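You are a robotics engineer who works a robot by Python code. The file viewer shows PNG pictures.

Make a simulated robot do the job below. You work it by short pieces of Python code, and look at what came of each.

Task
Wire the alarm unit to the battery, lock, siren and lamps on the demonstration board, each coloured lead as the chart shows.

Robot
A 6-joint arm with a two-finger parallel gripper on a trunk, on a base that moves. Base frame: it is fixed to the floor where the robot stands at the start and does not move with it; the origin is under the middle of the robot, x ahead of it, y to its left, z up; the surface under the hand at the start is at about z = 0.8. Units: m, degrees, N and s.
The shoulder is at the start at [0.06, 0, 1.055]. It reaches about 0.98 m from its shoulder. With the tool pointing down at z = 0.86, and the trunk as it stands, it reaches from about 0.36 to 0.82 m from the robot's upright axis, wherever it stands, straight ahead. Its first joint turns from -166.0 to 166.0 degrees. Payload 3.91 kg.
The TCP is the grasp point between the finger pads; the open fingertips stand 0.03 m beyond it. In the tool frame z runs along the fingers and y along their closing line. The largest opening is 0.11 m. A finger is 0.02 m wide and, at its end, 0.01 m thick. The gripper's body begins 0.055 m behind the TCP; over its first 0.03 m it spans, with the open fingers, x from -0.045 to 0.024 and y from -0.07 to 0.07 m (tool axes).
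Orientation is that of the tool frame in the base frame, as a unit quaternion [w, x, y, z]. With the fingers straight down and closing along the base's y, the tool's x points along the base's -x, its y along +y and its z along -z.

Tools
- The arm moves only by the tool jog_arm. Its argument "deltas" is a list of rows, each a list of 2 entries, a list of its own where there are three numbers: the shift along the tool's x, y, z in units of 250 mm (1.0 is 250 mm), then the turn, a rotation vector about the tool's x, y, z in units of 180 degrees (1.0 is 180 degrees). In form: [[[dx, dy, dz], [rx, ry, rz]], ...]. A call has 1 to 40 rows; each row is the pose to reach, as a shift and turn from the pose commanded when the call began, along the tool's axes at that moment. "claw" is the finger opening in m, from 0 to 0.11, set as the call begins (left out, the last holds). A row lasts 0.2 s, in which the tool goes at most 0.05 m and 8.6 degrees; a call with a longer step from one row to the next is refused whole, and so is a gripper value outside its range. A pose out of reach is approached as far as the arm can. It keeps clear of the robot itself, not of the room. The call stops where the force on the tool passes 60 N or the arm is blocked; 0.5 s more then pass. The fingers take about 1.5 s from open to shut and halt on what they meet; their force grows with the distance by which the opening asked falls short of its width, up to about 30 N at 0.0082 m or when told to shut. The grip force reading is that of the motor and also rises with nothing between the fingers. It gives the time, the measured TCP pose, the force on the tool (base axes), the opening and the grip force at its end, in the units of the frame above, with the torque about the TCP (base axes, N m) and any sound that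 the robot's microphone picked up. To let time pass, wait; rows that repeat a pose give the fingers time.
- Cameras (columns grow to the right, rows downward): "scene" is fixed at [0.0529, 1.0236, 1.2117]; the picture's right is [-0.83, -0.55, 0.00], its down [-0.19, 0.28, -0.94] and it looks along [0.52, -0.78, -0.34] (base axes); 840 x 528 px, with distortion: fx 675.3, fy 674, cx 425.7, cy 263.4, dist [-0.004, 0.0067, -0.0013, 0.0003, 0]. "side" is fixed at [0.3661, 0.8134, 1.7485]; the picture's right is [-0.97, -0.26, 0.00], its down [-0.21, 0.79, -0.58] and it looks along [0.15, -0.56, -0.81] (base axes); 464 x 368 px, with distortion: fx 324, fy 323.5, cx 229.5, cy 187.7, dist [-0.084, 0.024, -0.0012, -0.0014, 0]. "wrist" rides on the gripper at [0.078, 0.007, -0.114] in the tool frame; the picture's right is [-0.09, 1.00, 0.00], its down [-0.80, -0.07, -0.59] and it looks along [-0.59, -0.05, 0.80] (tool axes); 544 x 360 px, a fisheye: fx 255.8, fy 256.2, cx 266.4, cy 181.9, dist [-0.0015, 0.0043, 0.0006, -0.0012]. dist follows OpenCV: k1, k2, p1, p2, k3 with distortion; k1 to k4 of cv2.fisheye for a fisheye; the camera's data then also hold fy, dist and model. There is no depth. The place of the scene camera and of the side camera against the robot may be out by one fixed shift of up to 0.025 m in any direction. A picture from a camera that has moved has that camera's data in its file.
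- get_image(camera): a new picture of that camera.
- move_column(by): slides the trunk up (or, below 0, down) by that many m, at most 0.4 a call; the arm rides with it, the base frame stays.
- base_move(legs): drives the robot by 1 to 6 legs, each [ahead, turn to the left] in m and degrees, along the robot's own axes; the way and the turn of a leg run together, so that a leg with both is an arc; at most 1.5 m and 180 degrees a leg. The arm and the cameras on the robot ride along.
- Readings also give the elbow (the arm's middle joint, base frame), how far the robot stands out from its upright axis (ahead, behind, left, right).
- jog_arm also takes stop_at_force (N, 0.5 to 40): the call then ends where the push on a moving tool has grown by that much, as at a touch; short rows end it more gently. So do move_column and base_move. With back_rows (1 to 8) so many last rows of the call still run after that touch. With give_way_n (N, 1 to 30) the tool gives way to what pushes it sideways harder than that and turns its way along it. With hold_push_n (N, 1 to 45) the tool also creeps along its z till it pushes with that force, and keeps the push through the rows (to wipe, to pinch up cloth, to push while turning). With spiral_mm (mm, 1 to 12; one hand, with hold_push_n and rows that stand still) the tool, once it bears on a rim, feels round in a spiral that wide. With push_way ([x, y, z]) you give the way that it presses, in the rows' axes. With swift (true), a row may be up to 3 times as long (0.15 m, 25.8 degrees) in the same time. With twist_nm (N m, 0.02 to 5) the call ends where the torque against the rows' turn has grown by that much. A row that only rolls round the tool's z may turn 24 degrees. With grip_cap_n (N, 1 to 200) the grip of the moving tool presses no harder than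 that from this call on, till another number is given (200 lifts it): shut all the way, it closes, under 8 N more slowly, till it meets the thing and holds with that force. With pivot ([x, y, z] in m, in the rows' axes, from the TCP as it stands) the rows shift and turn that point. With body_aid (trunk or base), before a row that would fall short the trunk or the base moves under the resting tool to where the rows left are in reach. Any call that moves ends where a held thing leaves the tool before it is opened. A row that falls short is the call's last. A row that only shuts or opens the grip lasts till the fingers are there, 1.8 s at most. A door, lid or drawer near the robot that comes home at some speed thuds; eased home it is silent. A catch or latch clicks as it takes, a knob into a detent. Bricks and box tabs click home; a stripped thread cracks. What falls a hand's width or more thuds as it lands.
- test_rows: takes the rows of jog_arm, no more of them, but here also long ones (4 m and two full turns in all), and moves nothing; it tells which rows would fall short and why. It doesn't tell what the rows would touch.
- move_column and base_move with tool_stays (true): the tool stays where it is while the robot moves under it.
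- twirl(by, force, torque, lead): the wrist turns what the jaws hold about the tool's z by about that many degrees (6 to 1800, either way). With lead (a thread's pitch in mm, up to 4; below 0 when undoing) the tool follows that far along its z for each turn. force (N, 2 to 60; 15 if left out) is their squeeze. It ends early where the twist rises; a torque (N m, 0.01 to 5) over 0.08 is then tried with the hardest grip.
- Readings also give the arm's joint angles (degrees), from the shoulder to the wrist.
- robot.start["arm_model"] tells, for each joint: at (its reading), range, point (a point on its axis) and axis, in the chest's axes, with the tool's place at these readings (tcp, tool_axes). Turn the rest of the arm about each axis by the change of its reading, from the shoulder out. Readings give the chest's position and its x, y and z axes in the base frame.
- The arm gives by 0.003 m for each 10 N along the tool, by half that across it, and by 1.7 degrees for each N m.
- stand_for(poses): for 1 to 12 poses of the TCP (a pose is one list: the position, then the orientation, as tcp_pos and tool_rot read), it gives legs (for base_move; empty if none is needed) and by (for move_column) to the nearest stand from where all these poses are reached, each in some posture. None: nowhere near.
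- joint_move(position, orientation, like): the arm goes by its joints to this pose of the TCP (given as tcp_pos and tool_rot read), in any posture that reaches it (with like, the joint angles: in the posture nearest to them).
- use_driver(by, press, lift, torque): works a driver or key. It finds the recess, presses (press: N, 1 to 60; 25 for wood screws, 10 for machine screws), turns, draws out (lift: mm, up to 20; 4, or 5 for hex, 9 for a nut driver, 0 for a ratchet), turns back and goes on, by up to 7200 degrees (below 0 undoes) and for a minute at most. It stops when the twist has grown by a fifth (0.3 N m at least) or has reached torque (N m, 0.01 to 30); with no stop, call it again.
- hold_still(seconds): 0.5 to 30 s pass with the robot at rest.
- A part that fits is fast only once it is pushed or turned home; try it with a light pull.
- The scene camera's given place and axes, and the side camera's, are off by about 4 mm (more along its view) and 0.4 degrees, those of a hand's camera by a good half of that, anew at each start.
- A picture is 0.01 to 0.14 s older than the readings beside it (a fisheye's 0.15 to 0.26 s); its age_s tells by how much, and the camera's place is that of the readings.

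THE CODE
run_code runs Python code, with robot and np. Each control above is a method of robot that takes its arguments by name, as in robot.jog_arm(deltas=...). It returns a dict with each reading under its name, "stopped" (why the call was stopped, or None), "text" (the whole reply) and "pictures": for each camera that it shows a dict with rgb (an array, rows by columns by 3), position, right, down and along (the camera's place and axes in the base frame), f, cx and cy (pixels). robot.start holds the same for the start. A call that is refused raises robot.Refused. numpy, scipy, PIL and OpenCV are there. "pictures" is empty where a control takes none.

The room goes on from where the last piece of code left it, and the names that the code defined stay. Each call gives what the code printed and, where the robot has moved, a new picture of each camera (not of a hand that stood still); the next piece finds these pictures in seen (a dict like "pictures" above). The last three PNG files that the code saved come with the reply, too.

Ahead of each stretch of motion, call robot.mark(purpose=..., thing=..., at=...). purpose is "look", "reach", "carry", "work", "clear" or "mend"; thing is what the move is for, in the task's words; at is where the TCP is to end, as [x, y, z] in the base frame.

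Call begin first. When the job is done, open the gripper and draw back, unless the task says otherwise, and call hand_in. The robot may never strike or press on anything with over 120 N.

Request:
begin()

```text
The code runs in /workdir/runs/start0.
time_s: 0.0
tcp_pos: [0.4533, -0.1965, 1.0772]
tool_rot: [0.0, 0.0, 1.0, 0.0]
contact_force: [-0.1, -0.4, -0.2]
wrist_torque: [-0.01, -0.02, 0.03]
opening: 0.1099
finger_force: 0.0
joint angles: [26.5, 9.6, 0.0, 111.9, 0.0, 58.5, -26.5]
elbow: [0.1548, -0.0417, 1.4428]
trunk travel left (down, up): [-0.48, 0.13]
robot x, y, heading: [0.0022, -0.0014, 0.1]
stands out: [0.509, 0.26, 0.263, 0.266]
chest position: [-0.0005, -0.0004, 1.0548]
chest axes: [[1.0, 0.0, -0.0001], [0.0, 1.0, 0.0], [0.0001, 0.0, 1.0]]
at 0 s; pictures: scene, wrist, side
```

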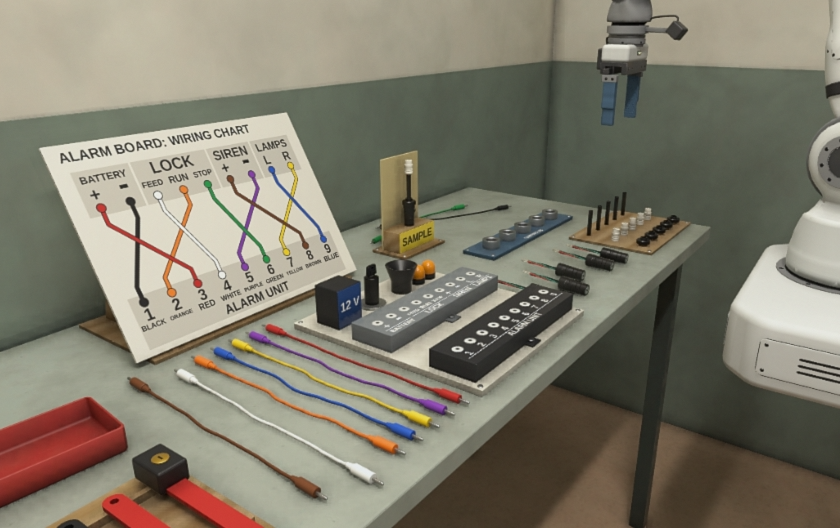

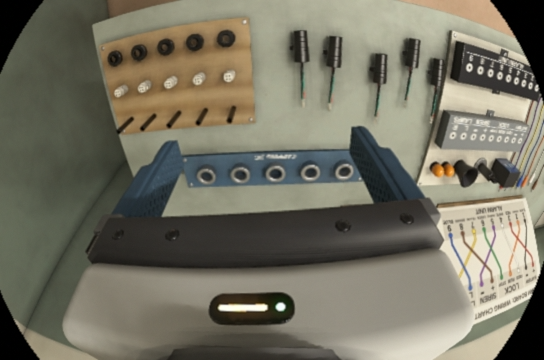

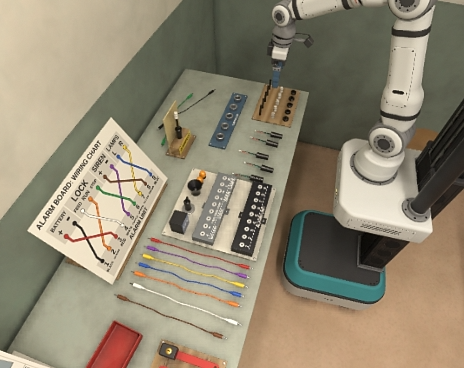

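```python
from PIL import Image
import cv2, os
print(robot.start.keys())
P=robot.start['pictures']
for k,v in P.items():
    print(k,{a:(b if a!='rgb' else b.shape) for a,b in v.items()})
print(robot.start['arm_model'])
print(robot.start['text'])
def crop(img,box,s,name):
    x0,y0,x1,y1=box
    im=Image.fromarray(img[y0:y1,x0:x1]).resize((int((x1-x0)*s),int((y1-y0)*s)),Image.BICUBIC)
    im.save(name)
crop(P['scene']['rgb'],(30,100,370,370),4,'a.png')
crop(P['scene']['rgb'],(280,230,620,410),4,'b.png')
crop(P['scene']['rgb'],(350,130,720,310),4,'c.png')
```

```text
dict_keys(['stopped', 'text', 'time_s', 'tcp_pos', 'tool_rot', 'contact_force', 'wrist_torque', 'opening', 'finger_force', 'joint angles', 'elbow', 'trunk travel left (down, up)', 'robot x, y, heading', 'stands out', 'chest position', 'chest axes', 'pictures', 'arm_model'])
scene {'position': array([0.0529, 1.0236, 1.2117]), 'right': array([-0.8321, -0.5546,  0.    ]), 'down': array([-0.1897,  0.2846, -0.9397]), 'along': array([ 0.5212, -0.7819, -0.342 ]), 'f': 675.3, 'cx': 425.7, 'cy': 263.4, 'fy': 674.0, 'dist': array([-0.004 ,  0.0067, -0.0013,  0.0003,  0.    ]), 'model': 'radial', 'age_s': 0.097, 'rgb': (528, 840, 3)}
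wrist {'position': array([ 0.375 , -0.1902,  1.1908]), 'right': array([ 0.0896,  0.996 , -0.001 ]), 'down': array([ 0.8014, -0.0715,  0.5937]), 'along': array([ 0.5913, -0.0539, -0.8046]), 'f': 255.8, 'cx': 266.4, 'cy': 181.9, 'fy': 256.2, 'dist': array([-0.0015,  0.0043,  0.0006, -0.0012]), 'model': 'fisheye', 'age_s': 0.233, 'rgb': (360, 544, 3)}
side {'position': array([0.3661, 0.8134, 1.7485]), 'right': array([-0.9669, -0.2553,  0.    ]), 'down': array([-0.208 ,  0.7879, -0.5796]), 'along': array([ 0.1479, -0.5604, -0.8149]), 'f': 324.0, 'cx': 229.5, 'cy': 187.7, 'fy': 323.5, 'dist': array([-0.084 ,  0.024 , -0.0012, -0.0014,  0.    ]), 'model': 'radial', 'age_s': 0.075, 'rgb': (368, 464, 3)}
{'at': [26.48, 9.58, 0.0, 111.88, 0.0, 58.54, -26.48], 'range': [[-164.0, 164.0], [-84.0, 118.0], [0.0, 0.0], [2.0, 147.0], [-164.0, 164.0], [-115.0, 115.0], [-172.0, 172.0]], 'point': [[0.0599, 0.0, -0.1598], [0.0599, 0.0, 0.0002], [0.0778, -0.0089, 0.1185], [0.1528, -0.0463, 0.3883], [0.2609, -0.1001, 0.3588], [0.453, -0.1958, 0.2275], [0.453, -0.1958, 0.1575]], 'axis': [[0.0001, 0.0, -1.0], [0.4459, 0.8951, 0.0], [0.0, 0.0, 0.0], [0.4459, 0.8951, 0.0], [0.7635, -0.3803, -0.5219], [0.4459, 0.8951, 0.0], [0.0001, -0.0001, -1.0]], 'slides': [False, False, False, False, False, False, False], 'tcp': [0.453, -0.1958, 0.0225], 'tool_axes': [[-1.0, -0.0001, -0.0001], [-0.0001, 1.0, -0.0001], [0.0001, -0.0001, -1.0]]}
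time_s: 0.0
tcp_pos: [0.4533, -0.1965, 1.0772]
tool_rot: [0.0, 0.0, 1.0, 0.0]
contact_force: [-0.1, -0.4, -0.2]
wrist_torque: [-0.01, -0.02, 0.03]
opening: 0.1099
finger_force: 0.0
joint angles: [26.5, 9.6, 0.0, 111.9, 0.0, 58.5, -26.5]
elbow: [0.1548, -0.0417, 1.4428]
trunk travel left (down, up): [-0.48, 0.13]
robot x, y, heading: [0.0022, -0.0014, 0.1]
stands out: [0.509, 0.26, 0.263, 0.266]
chest position: [-0.0005, -0.0004, 1.0548]
chest axes: [[1.0, 0.0, -0.0001], [0.0, 1.0, 0.0], [0.0001, 0.0, 1.0]]
at 0 s; pictures: a.png, b.png, c.png
```

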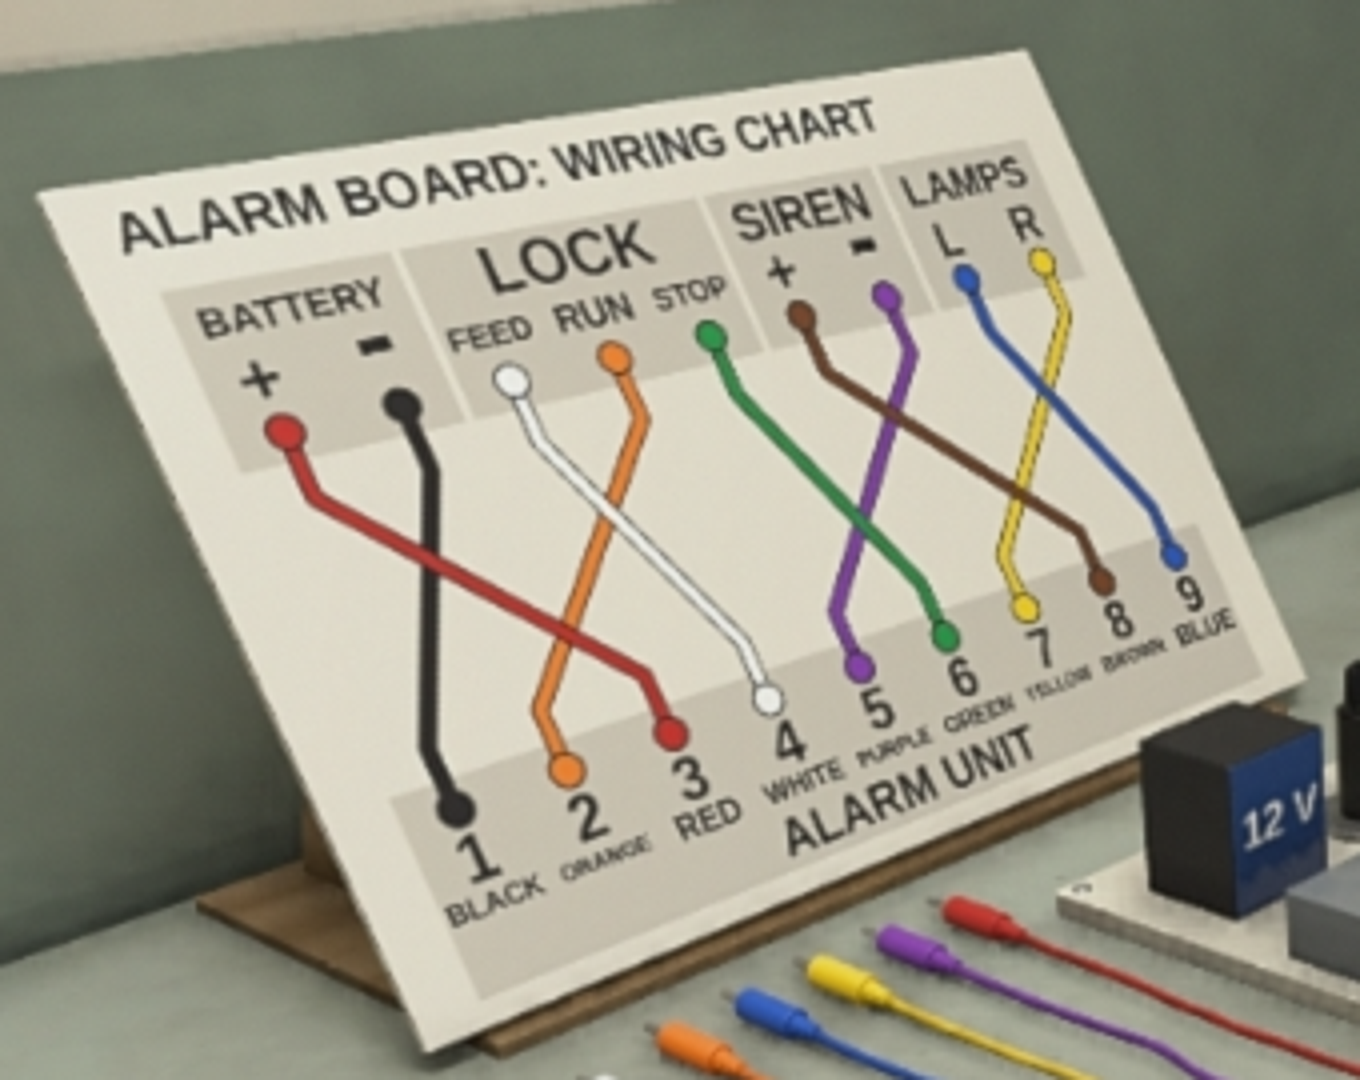

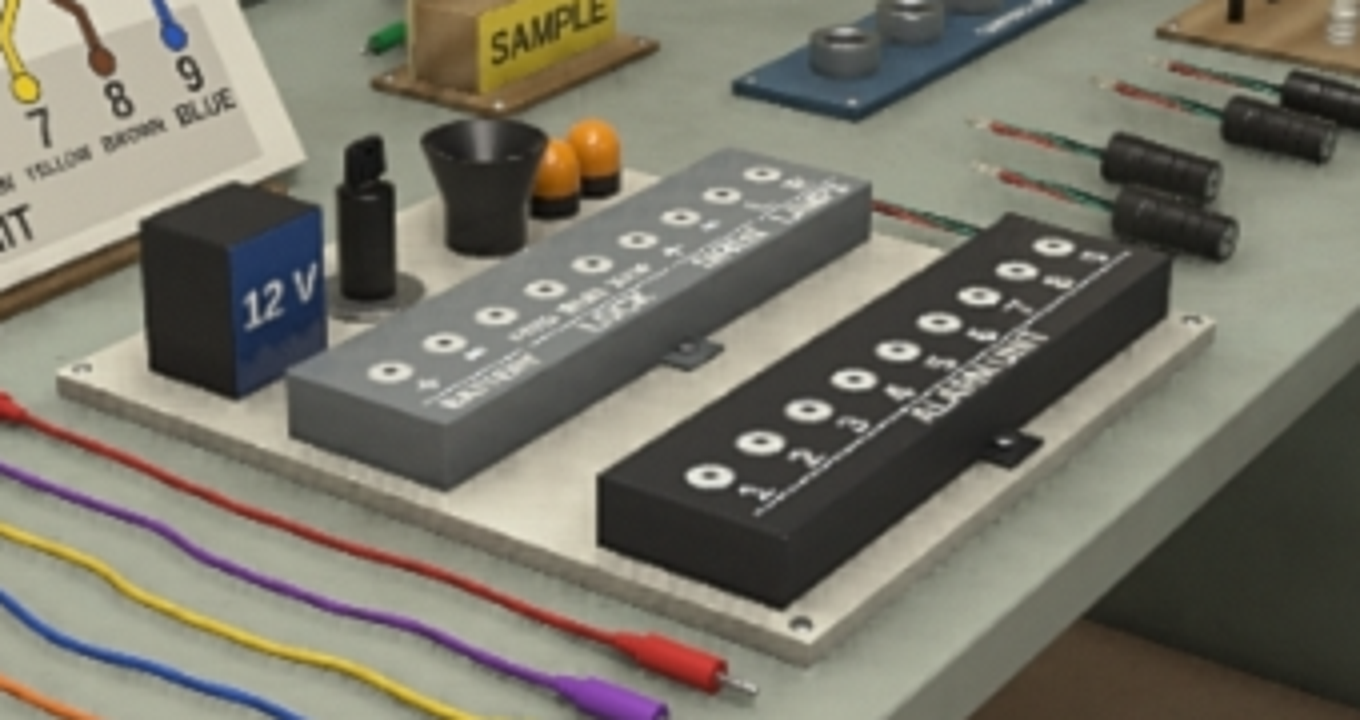

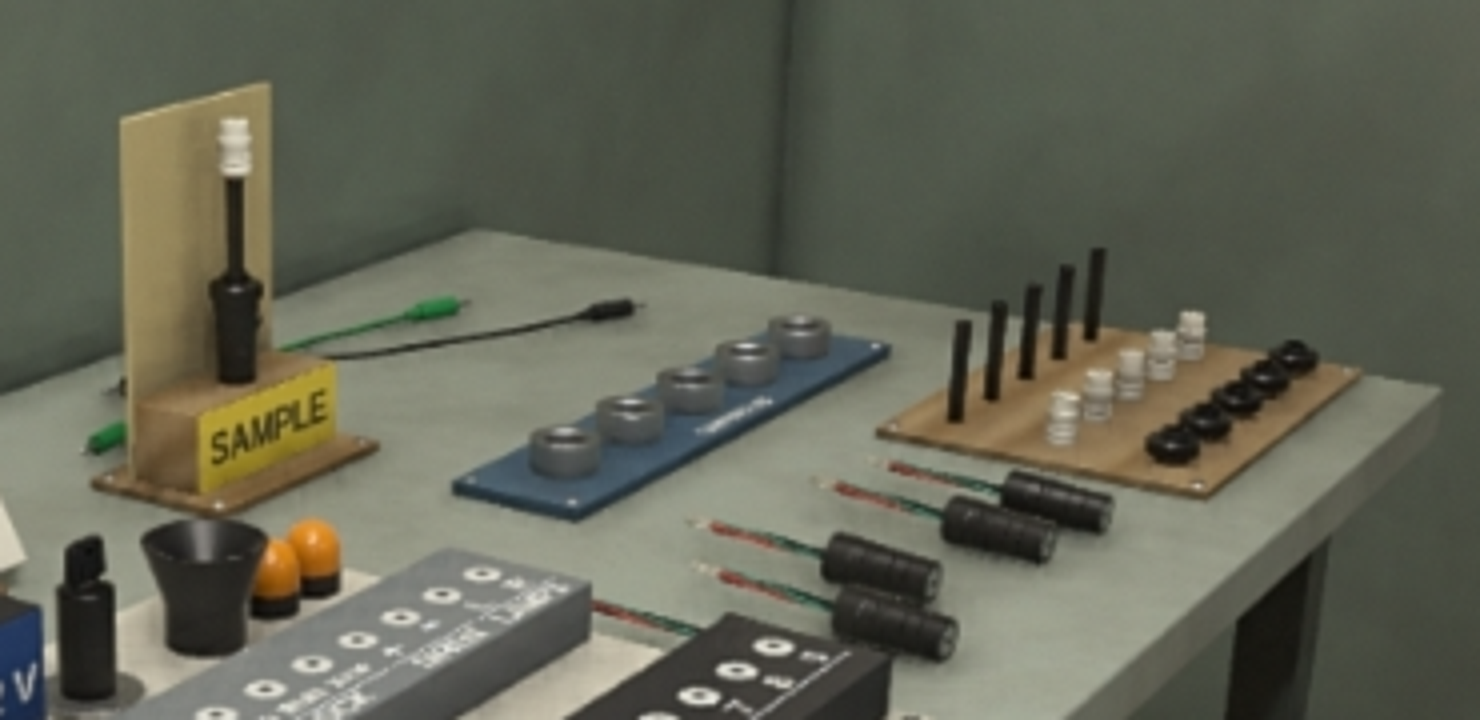

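```python
crop(P['side']['rgb'],(100,60,310,220),6,'a.png')
crop(P['side']['rgb'],(90,160,300,368),6,'b.png')
crop(P['scene']['rgb'],(110,310,490,520),4,'c.png')
```

```text
at 0 s; pictures: a.png, b.png, c.png
```

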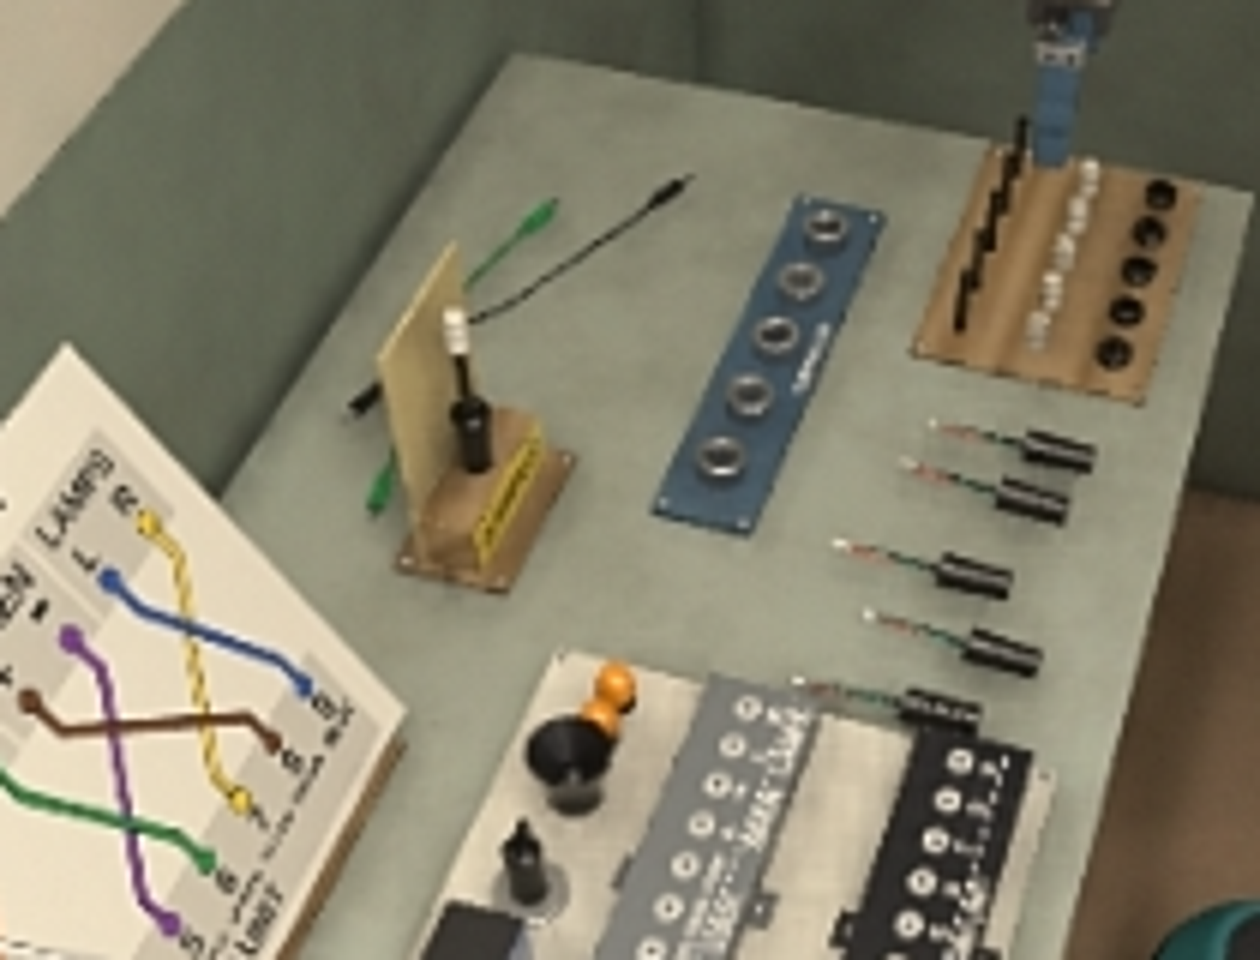

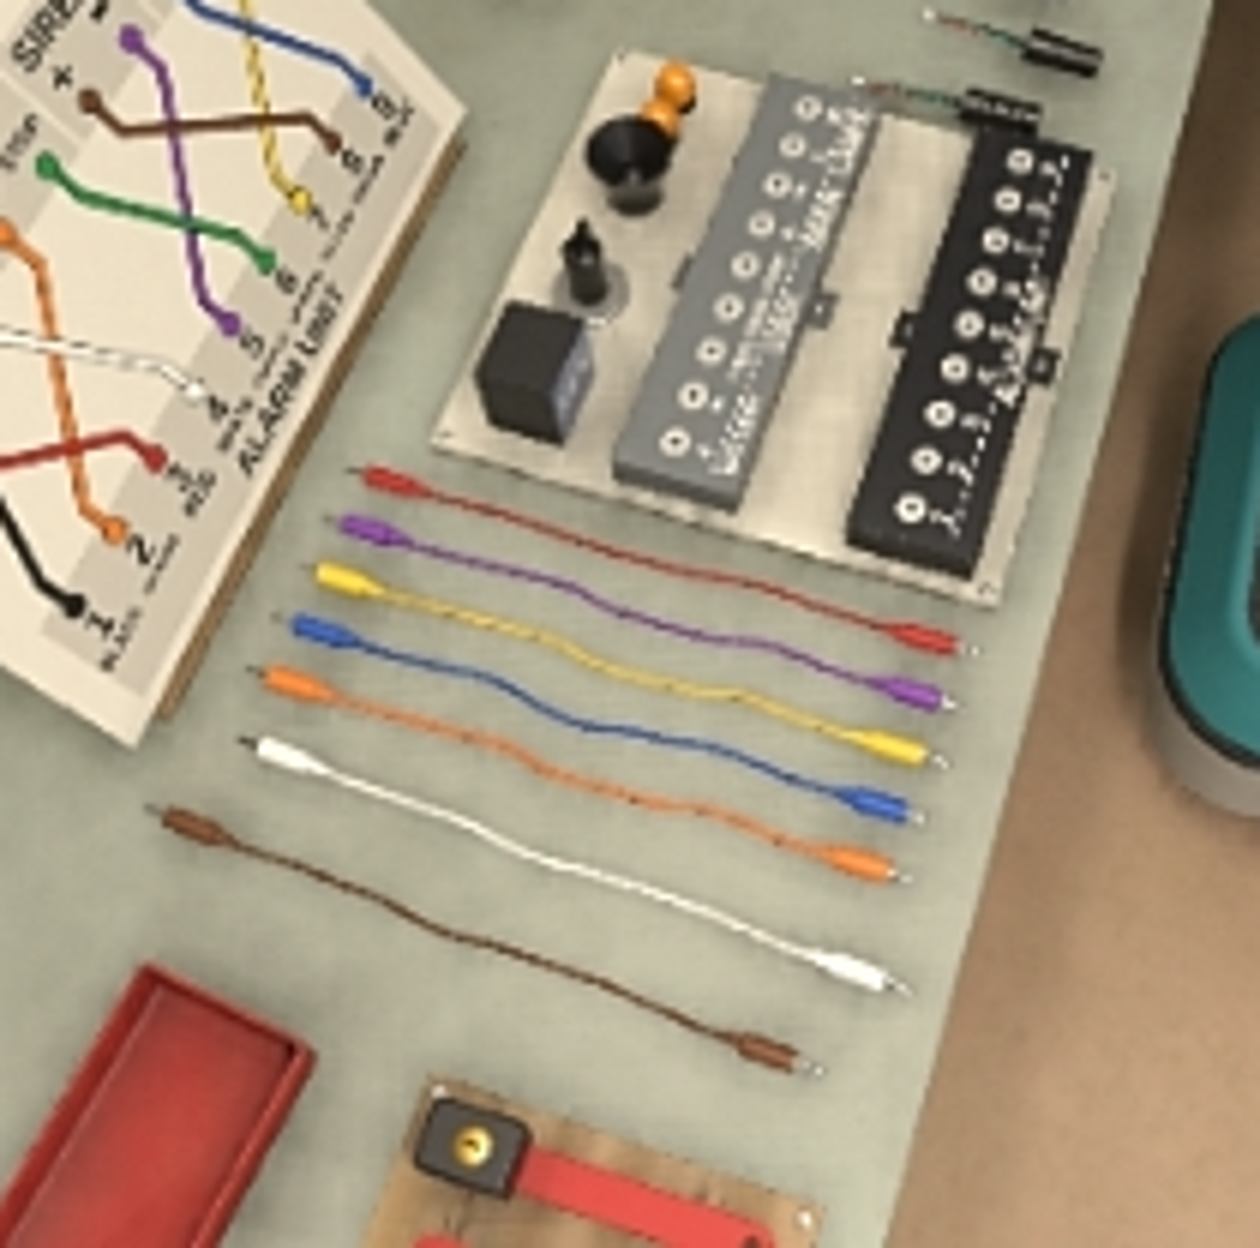

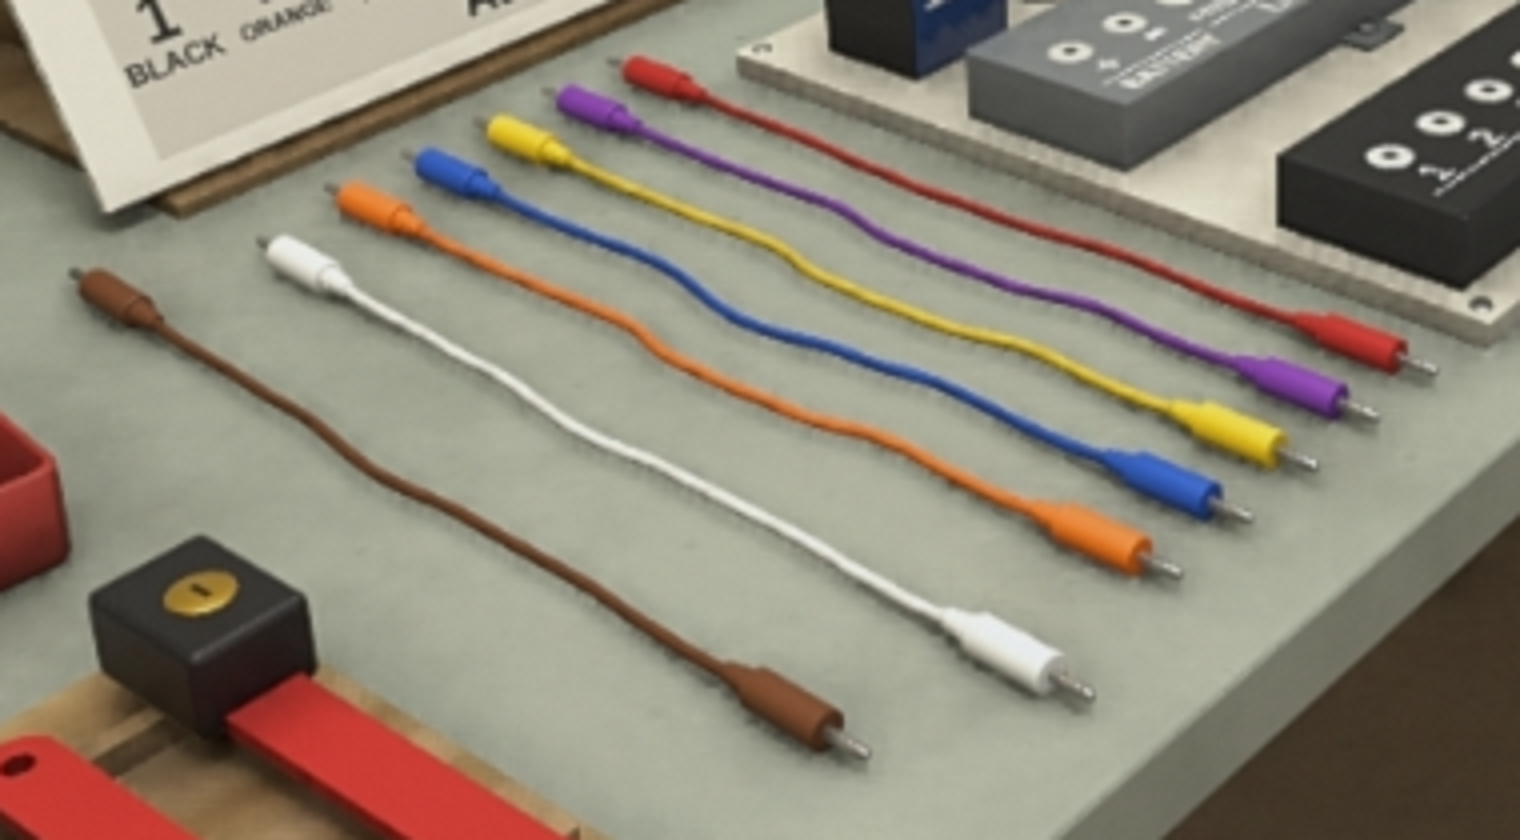

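```python
from scipy.spatial.transform import Rotation as Rot
from scipy.optimize import least_squares
np.set_printoptions(precision=4,suppress=True,linewidth=160)
def K(c): return np.array([[c['f'],0,c['cx']],[0,c['fy'],c['cy']],[0,0,1.]])
def Rc(c): return np.array([c['right'],c['down'],c['along']]).T
def ray(c,uv):
    p=np.array(uv,float).reshape(-1,1,2)
    if c['model']=='fisheye': n=cv2.fisheye.undistortPoints(p,K(c),np.array(c['dist'],float))
    else: n=cv2.undistortPoints(p,K(c),np.array(c['dist'],float))
    n=n.reshape(-1,2); d=np.c_[n,np.ones(len(n))]@Rc(c).T
    d/=np.linalg.norm(d,axis=1)[:,None]
    return d[0] if np.ndim(uv)==1 else d
def proj(c,X):
    X=np.array(X,float); one=X.ndim==1
    q=(X.reshape(-1,3)-c['position'])@Rc(c)
    if c['model']=='fisheye':
        r=np.hypot(q[:,0],q[:,1]); th=np.arctan2(r,q[:,2]); k=c['dist']
        td=th*(1+k[0]*th**2+k[1]*th**4+k[2]*th**6+k[3]*th**8)
        s=td/np.maximum(r,1e-12)
        uv=np.c_[c['f']*q[:,0]*s+c['cx'],c['fy']*q[:,1]*s+c['cy']]
    else:
        uv=cv2.projectPoints(q.reshape(-1,1,3),np.zeros(3),np.zeros(3),K(c),np.array(c['dist'],float))[0].reshape(-1,2)
    return uv[0] if one else uv
def onz(c,uv,z):
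    d=ray(c,uv); p=c['position']
    if d.ndim==1: return p+d*(z-p[2])/d[2]
    return p+d*((z-p[2])/d[:,2])[:,None]
def tri(obs):
    A=np.zeros((3,3));b=np.zeros(3)
    for c,uv in obs:
        d=ray(c,uv);M=np.eye(3)-np.outer(d,d);A+=M;b+=M@c['position']
    X=np.linalg.solve(A,b)
    return X,[np.round(proj(c,X)-uv,1) for c,uv in obs]
def avgimg(cam,n=6):
    ims=[robot.get_image(camera=cam) for i in range(n)]
    c=dict(ims[-1]['pictures'][cam]); c['rgb']=np.mean([i['pictures'][cam]['rgb'].astype(float) for i in ims],0).round().astype(np.uint8)
    return c
S0=avgimg('scene');D0=avgimg('side');W0=avgimg('wrist')
def cp(uv,box,s): return np.array([box[0]+(uv[0]+.5)/s-.5,box[1]+(uv[1]+.5)/s-.5])
sb=(280,230); db=(90,160)
sA=[(709,476),(760,442),(808,409),(854,379),(897,350),(939,322),(978,295),(1016,270),(1053,246)]
sB=[(390,372),(444,343),(496,315),(545,289),(592,264),(637,240),(680,217),(722,194),(762,174)]
dA=[(910,508),(926,460),(940,413),(955,368),(969,324),(982,281),(995,240),(1008,199),(1020,160)]
dB=[(675,442),(693,396),(711,351),(728,307),(745,265),(762,224),(777,184),(793,145),(808,107)]
for s_,d_ in ((sA,dA),(sB,dB)):
    for a,b in zip(s_,d_):
        print(*tri([(S0,cp(a,sb,4)),(D0,cp(b,db,6))]))
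crop(W0['rgb'],(400,20,544,220),6,'a.png')
crop(W0['rgb'],(0,0,544,360),2.5,'b.png')
crop(S0['rgb'],(570,0,710,140),7,'c.png')
```

```text
[0.441  0.376  0.8233] [array([-2.1,  0.5]), array([ 0.8, -0.4])]
[0.4394 0.3469 0.8235] [array([-2. ,  0.4]), array([ 0.7, -0.3])]
[0.4385 0.3176 0.8236] [array([-2.1,  0.4]), array([ 0.8, -0.3])]
[0.437  0.2885 0.8235] [array([-1.9,  0.4]), array([ 0.7, -0.3])]
[0.4358 0.2594 0.8234] [array([-1.8,  0.4]), array([ 0.7, -0.3])]
[0.4348 0.2298 0.8233] [array([-1.9,  0.4]), array([ 0.7, -0.3])]
[0.4335 0.2013 0.8237] [array([-1.8,  0.4]), array([ 0.7, -0.3])]
[0.4323 0.1714 0.8233] [array([-1.7,  0.4]), array([ 0.7, -0.3])]
[0.4311 0.142  0.823 ] [array([-1.8,  0.4]), array([ 0.7, -0.3])]
[0.571 0.37  0.823] [array([-2.1,  0.4]), array([ 0.8, -0.4])]
[0.5699 0.3409 0.8231] [array([-2.1,  0.4]), array([ 0.8, -0.4])]
[0.5686 0.3117 0.8233] [array([-2.1,  0.4]), array([ 0.8, -0.4])]
[0.5678 0.282  0.8229] [array([-2. ,  0.4]), array([ 0.8, -0.4])]
[0.5665 0.253  0.823 ] [array([-1.9,  0.4]), array([ 0.8, -0.4])]
[0.5651 0.224  0.8231] [array([-1.8,  0.4]), array([ 0.7, -0.3])]
[0.5643 0.1946 0.8228] [array([-1.9,  0.4]), array([ 0.8, -0.3])]
[0.5627 0.1655 0.8234] [array([-1.8,  0.4]), array([ 0.8, -0.3])]
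[0.5618 0.1355 0.8225] [array([-1.7,  0.4]), array([ 0.7, -0.3])]
at 0 s; pictures: a.png, b.png, c.png
```

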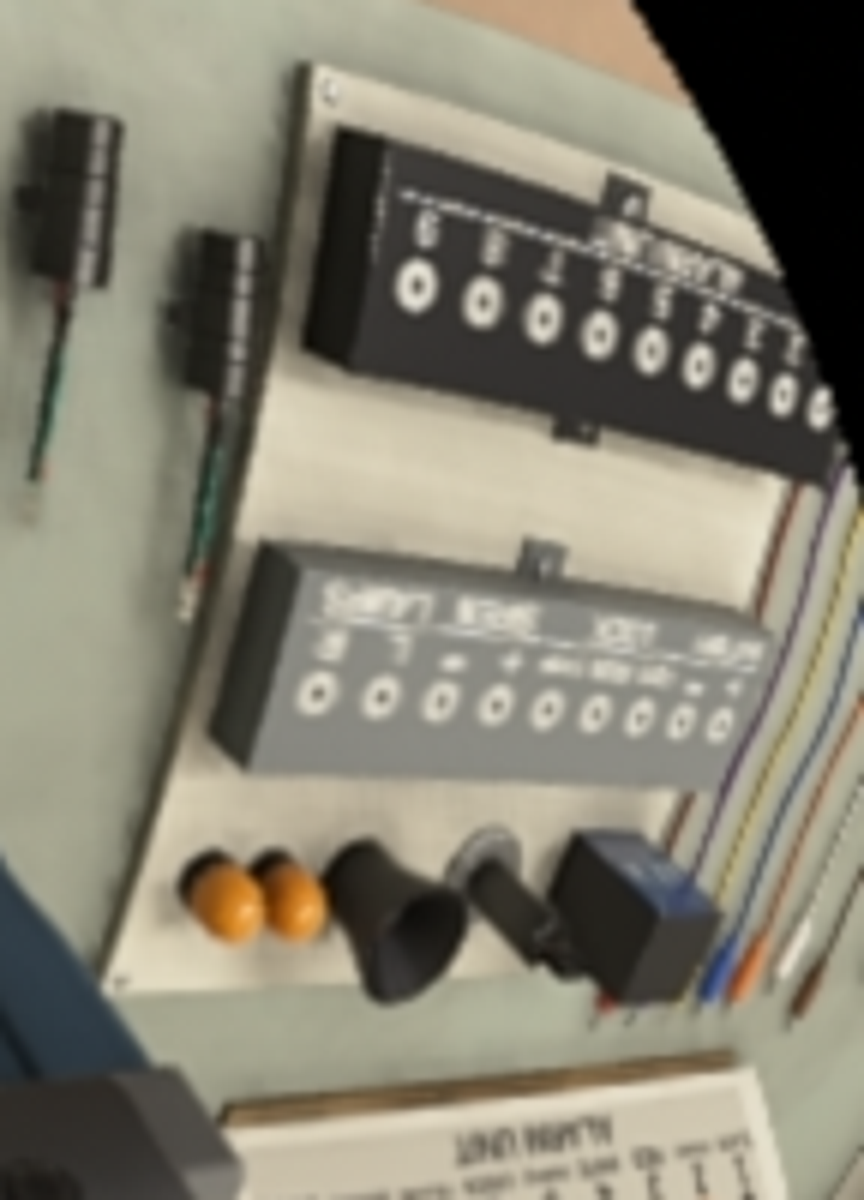

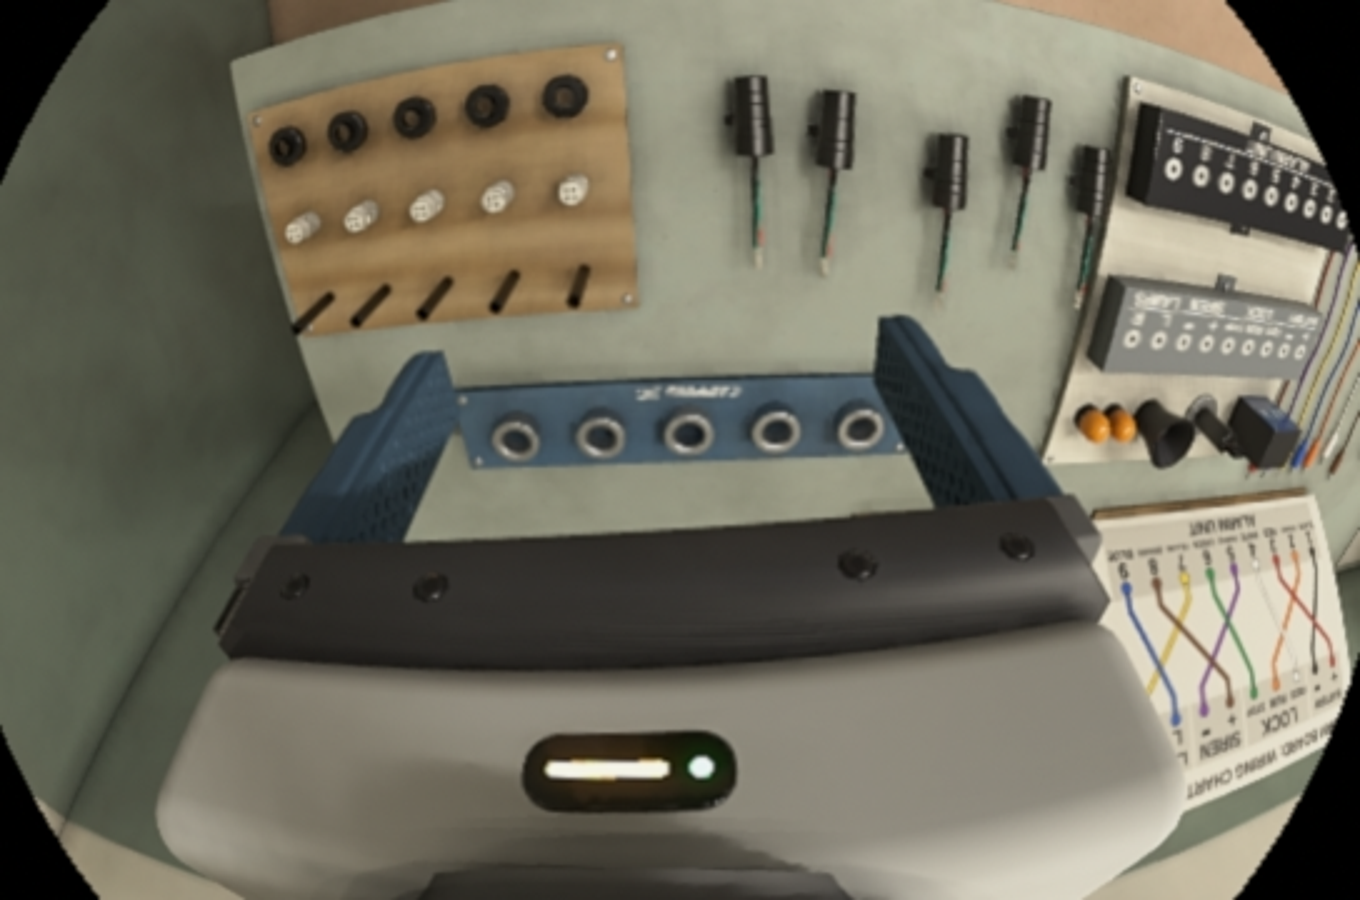

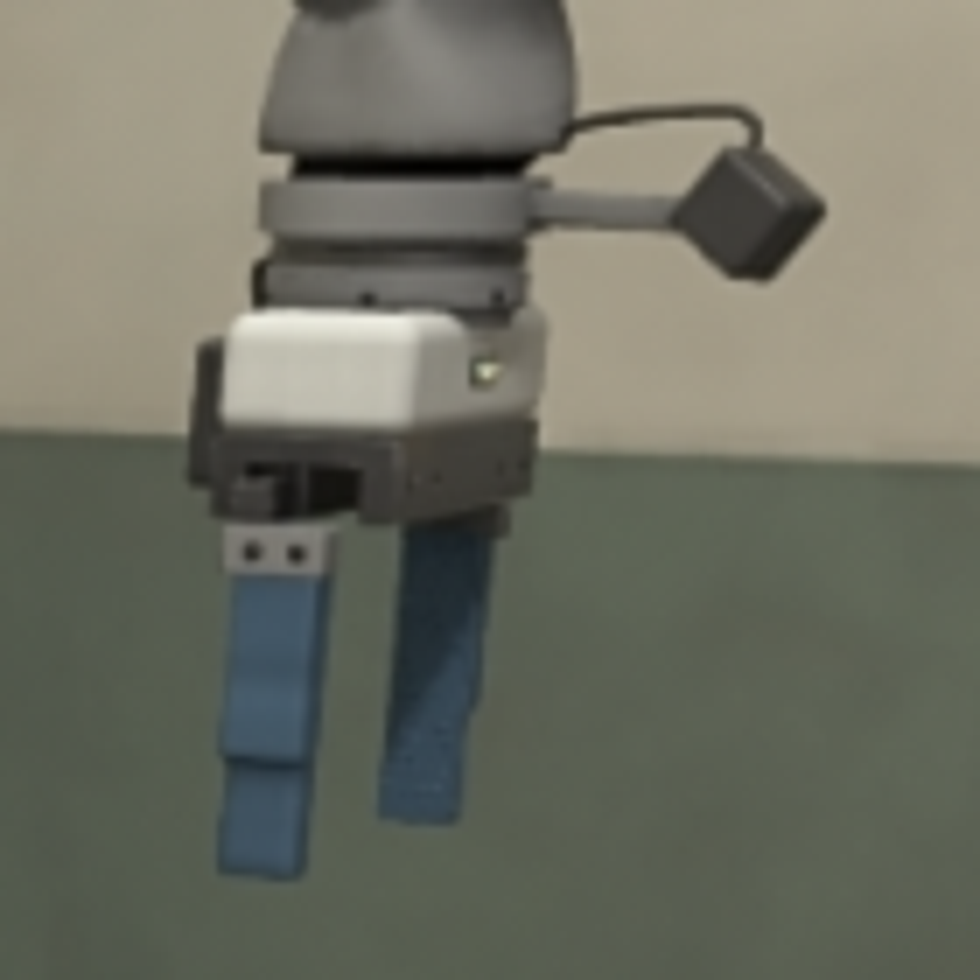

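```python
wb=(400,20)
wA=[(820,408),(783,394),(743,380),(698,366),(651,350),(599,335),(543,318),(482,302),(415,285)]
wB=[(720,724),(682,721),(640,718),(595,714),(547,710),(495,706),(440,703),(381,698),(317,693)]
def refine(c,uv,r=4,it=4):
    # centroid of bright ring
    g=c['rgb'].astype(float).mean(2); uv=np.array(uv,float)
    yy,xx=np.mgrid[0:g.shape[0],0:g.shape[1]]
    return uv
for z in (0.823,0.835):
  print(z)
  for w_ in (wA,wB):
    print(np.array([onz(W0,cp(a,wb,6),z) for a in w_]))
# fingertips
for s in (1,-1):
    for dx in(-.01,.01):
        X=np.array(robot.start['tcp_pos'])+[dx,s*.055,-.03]
        u=proj(S0,X); print(X,(u-[570,0]+.5)*7-.5,proj(D0,X),(proj(W0,X)+.5)*2.5-.5)
crop(D0['rgb'],(250,0,330,100),10,'a.png')
```

```text
0.823
[[0.4441 0.3921 0.823 ]
 [0.4425 0.3626 0.823 ]
 [0.4411 0.3332 0.823 ]
 [0.44   0.3027 0.823 ]
 [0.4383 0.2731 0.823 ]
 [0.4372 0.243  0.823 ]
 [0.4355 0.2131 0.823 ]
 [0.4342 0.1831 0.823 ]
 [0.4327 0.1528 0.823 ]]
[[0.5775 0.3858 0.823 ]
 [0.5765 0.3567 0.823 ]
 [0.5755 0.3266 0.823 ]
 [0.5741 0.2964 0.823 ]
 [0.5728 0.2664 0.823 ]
 [0.5714 0.2362 0.823 ]
 [0.5704 0.2066 0.823 ]
 [0.5686 0.1768 0.823 ]
 [0.5669 0.1467 0.823 ]]
0.835
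[[0.4418 0.3731 0.835 ]
 [0.4403 0.3446 0.835 ]
 [0.439  0.3161 0.835 ]
 [0.4379 0.2866 0.835 ]
 [0.4363 0.258  0.835 ]
 [0.4351 0.2289 0.835 ]
 [0.4335 0.1999 0.835 ]
 [0.4323 0.171  0.835 ]
 [0.4308 0.1417 0.835 ]]
[[0.5709 0.367  0.835 ]
 [0.5699 0.3388 0.835 ]
 [0.569  0.3097 0.835 ]
 [0.5676 0.2805 0.835 ]
 [0.5663 0.2515 0.835 ]
 [0.565  0.2223 0.835 ]
 [0.564  0.1937 0.835 ]
 [0.5623 0.1648 0.835 ]
 [0.5606 0.1357 0.835 ]]
[ 0.4433 -0.1415  1.0472] [290.8865 833.9282] [277.9691  83.9665] [882.9936 321.0402]
[ 0.4633 -0.1415  1.0472] [212.8122 827.7373] [272.3221  83.0208] [877.0091 388.5795]
[ 0.4433 -0.2515  1.0472] [431.6369 785.5001] [282.8672  66.2501] [456.541  355.0689]
[ 0.4633 -0.2515  1.0472] [357.7045 780.1331] [277.5228  65.394 ] [474.8339 418.838 ]
at 0 s; pictures: a.png
```

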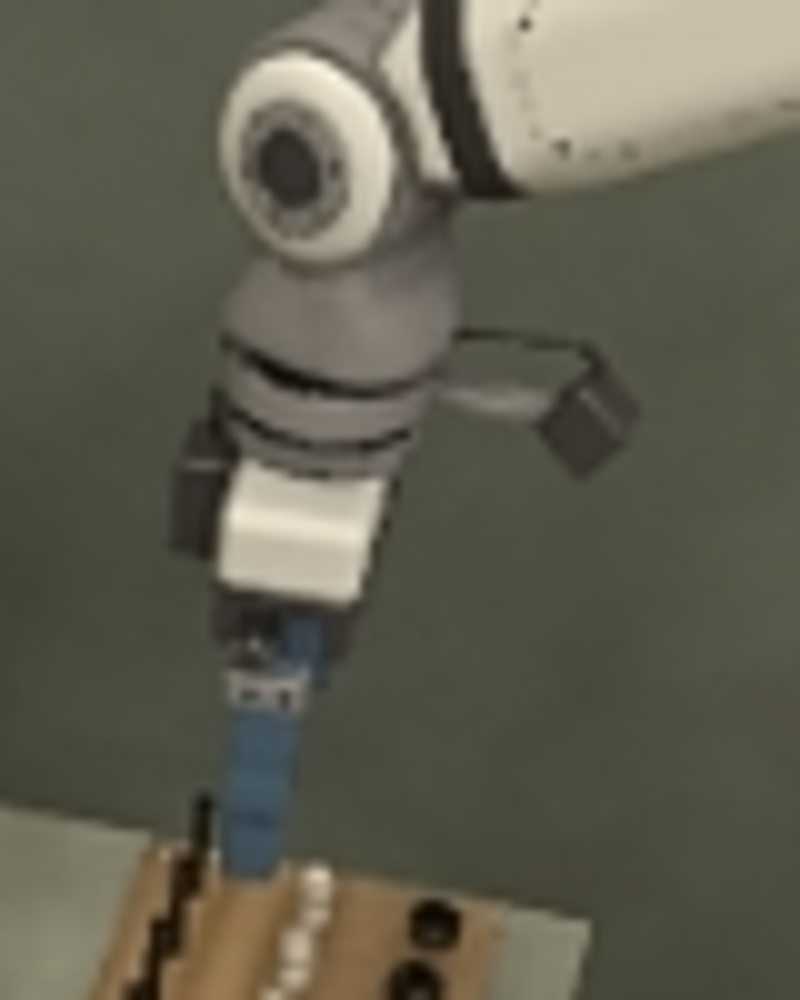

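```python
def ringc(c,uv,z=0.834,R=0.0095):
    # centroid of the white ring, sampled on the socket plane
    g=c['rgb'].astype(np.float32).mean(2)
    X=onz(c,np.array(uv,float),z)
    t=np.linspace(-R,R,41); xx,yy=np.meshgrid(t,t); m=np.hypot(xx,yy)<R
    for it in range(5):
        pts=np.c_[X[0]+xx.ravel(),X[1]+yy.ravel(),np.full(xx.size,z)]
        u=proj(c,pts).astype(np.float32)
        v=cv2.remap(g,u[:,0].reshape(xx.shape),u[:,1].reshape(xx.shape),cv2.INTER_CUBIC)
        lo=np.percentile(v[m],15); w=np.clip(v-lo-0.25*(v[m].max()-lo),0,None)*m
        X=X+[(w*xx).sum()/w.sum(),(w*yy).sum()/w.sum(),0]
    return proj(c,X)
obsS=[ringc(S0,cp(a,sb,4),0.823) for a in sA+sB]
obsD=[ringc(D0,cp(a,db,6),0.823) for a in dA+dB]
obsW=[ringc(W0,cp(a,wb,6)) for a in wA+wB]
print(np.abs(np.array(obsS)-[cp(a,sb,4) for a in sA+sB]).max(),np.abs(np.array(obsD)-[cp(a,db,6) for a in dA+dB]).max(),np.abs(np.array(obsW)-[cp(a,wb,6) for a in wA+wB]).max())
def adj(c,p):
    c=dict(c); R=Rot.from_rotvec(p[3:6]).as_matrix()
    c['position']=c['position']+p[:3]
    for k in('right','down','along'): c[k]=R@c[k]
    return c
def lattice(q):
    x,y,z,a,pitch,gap=q
    u=np.array([np.sin(a),np.cos(a),0]); v=np.array([np.cos(a),-np.sin(a),0])
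    return np.array([np.array([x,y,z])+u*pitch*(4-i)+v*gap*r for r in (0,1) for i in range(9)])
tcp0=np.array(robot.start['tcp_pos'])
ft=[(tcp0+[-.01,.065,-.03],cp((302,880),(570,0),7)),(tcp0+[.01,.065,-.03],cp((218,873),(570,0),7)),(tcp0+[-.01,-.055,-.03],cp((450,826),(570,0),7)),(tcp0+[.01,-.055,-.03],cp((378,818),(570,0),7))]
fd=[(tcp0+[-.01,.065,-.03],cp((278,880),(250,0),10)),(tcp0+[.01,.065,-.03],cp((221,872),(250,0),10))]
def res(p):
    sh=p[:3]; s=adj(S0,np.r_[p[3:6]+sh,p[6:9]]); d=adj(D0,np.r_[p[9:12]+sh,p[12:15]]); w=adj(W0,p[15:21]); L=lattice(p[21:27])
    r=[(proj(s,L)-obsS).ravel()/.25,(proj(d,L)-obsD).ravel()/.25,(proj(w,L)-obsW)[[i for i in range(18) if i!=0]].ravel()/.25]
    r+=[(proj(s,X)-u)/.7 for X,u in ft]+[(proj(d,X)-u)/.7 for X,u in fd]
    r+=[sh/.015,p[3:6]/.003,p[6:9]/.005,p[9:12]/.003,p[12:15]/.005,p[15:18]/.0015,p[18:21]/.003]
    return np.concatenate(r)
p0=np.r_[np.zeros(21),.436,.259,.834,.04,.029,.13]
o=least_squares(res,p0,x_scale=.01);p=o.x
print(p[:3],p[3:9],p[9:15],p[15:21],p[21:],np.sqrt(np.mean(o.fun**2)),sep='\n')
print(np.sqrt(np.diag(np.linalg.inv(o.jac.T@o.jac)))[21:])
adjS=np.r_[p[3:6]+p[:3],p[6:9]];adjD=np.r_[p[9:12]+p[:3],p[12:15]]
S=adj(S0,adjS);D=adj(D0,adjD);LAT=p[21:27]
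print(lattice(LAT))
def ortho(c,x0,x1,y0,y1,z,res=0.0005,name=None,grid=0.05):
    # view from above: up=+x, left=+y
    xs=np.arange(x1,x0,-res);ys=np.arange(y1,y0,-res)
    Y,X=np.meshgrid(ys,xs)
    u=proj(c,np.c_[X.ravel(),Y.ravel(),np.full(X.size,z)]).astype(np.float32)
    im=cv2.remap(c['rgb'],u[:,0].reshape(X.shape),u[:,1].reshape(X.shape),cv2.INTER_CUBIC)
    im=np.ascontiguousarray(im)
    if grid:
        for gx in np.arange(np.ceil(x0/grid)*grid,x1,grid):
            r=int(round((x1-gx)/res)); ov=im.copy(); cv2.line(ov,(0,r),(im.shape[1],r),(255,255,0),1); im=cv2.addWeighted(ov,.3,im,.7,0); cv2.putText(im,'%.3g'%gx,(2,r-2),0,.45,(255,0,0),1)
        for gy in np.arange(np.ceil(y0/grid)*grid,y1,grid):
            r=int(round((y1-gy)/res)); ov=im.copy(); cv2.line(ov,(r,0),(r,im.shape[0]),(255,255,0),1); im=cv2.addWeighted(ov,.3,im,.7,0); cv2.putText(im,'%.3g'%round(gy,4),(r+2,12),0,.45,(255,0,0),1)
    if name: Image.fromarray(im).save(name)
    return im
ortho(D,0.3,1.05,-0.6,0.85,0.805,0.001,'a.png');
ortho(S,0.33,0.8,0.35,0.8,0.805,0.0004,'b.png');
```

```text
0.4904108350069123 0.3330334356404876 0.41779582445306573
[0.0017 0.0064 0.0113]
[ 0.0004  0.0022  0.0007  0.0013 -0.0008  0.0008]
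[-0.0003 -0.0019 -0.0003 -0.0013 -0.0012 -0.0031]
[ 0.0016  0.0008  0.0002  0.0009 -0.0037  0.0017]
[0.4389 0.2628 0.8328 0.0445 0.0292 0.1309]
0.3948180467219232
[0.0012 0.0031 0.0017 0.0024 0.0002 0.0008]
[[0.4441 0.3796 0.8328]
 [0.4428 0.3504 0.8328]
 [0.4415 0.3212 0.8328]
 [0.4402 0.292  0.8328]
 [0.4389 0.2628 0.8328]
 [0.4376 0.2336 0.8328]
 [0.4363 0.2044 0.8328]
 [0.435  0.1752 0.8328]
 [0.4337 0.146  0.8328]
 [0.5749 0.3737 0.8328]
 [0.5736 0.3445 0.8328]
 [0.5723 0.3153 0.8328]
 [0.571  0.2861 0.8328]
 [0.5697 0.2569 0.8328]
 [0.5684 0.2277 0.8328]
 [0.5671 0.1985 0.8328]
 [0.5658 0.1693 0.8328]
 [0.5645 0.1401 0.8328]]
at 0 s; pictures: a.png, b.png
```

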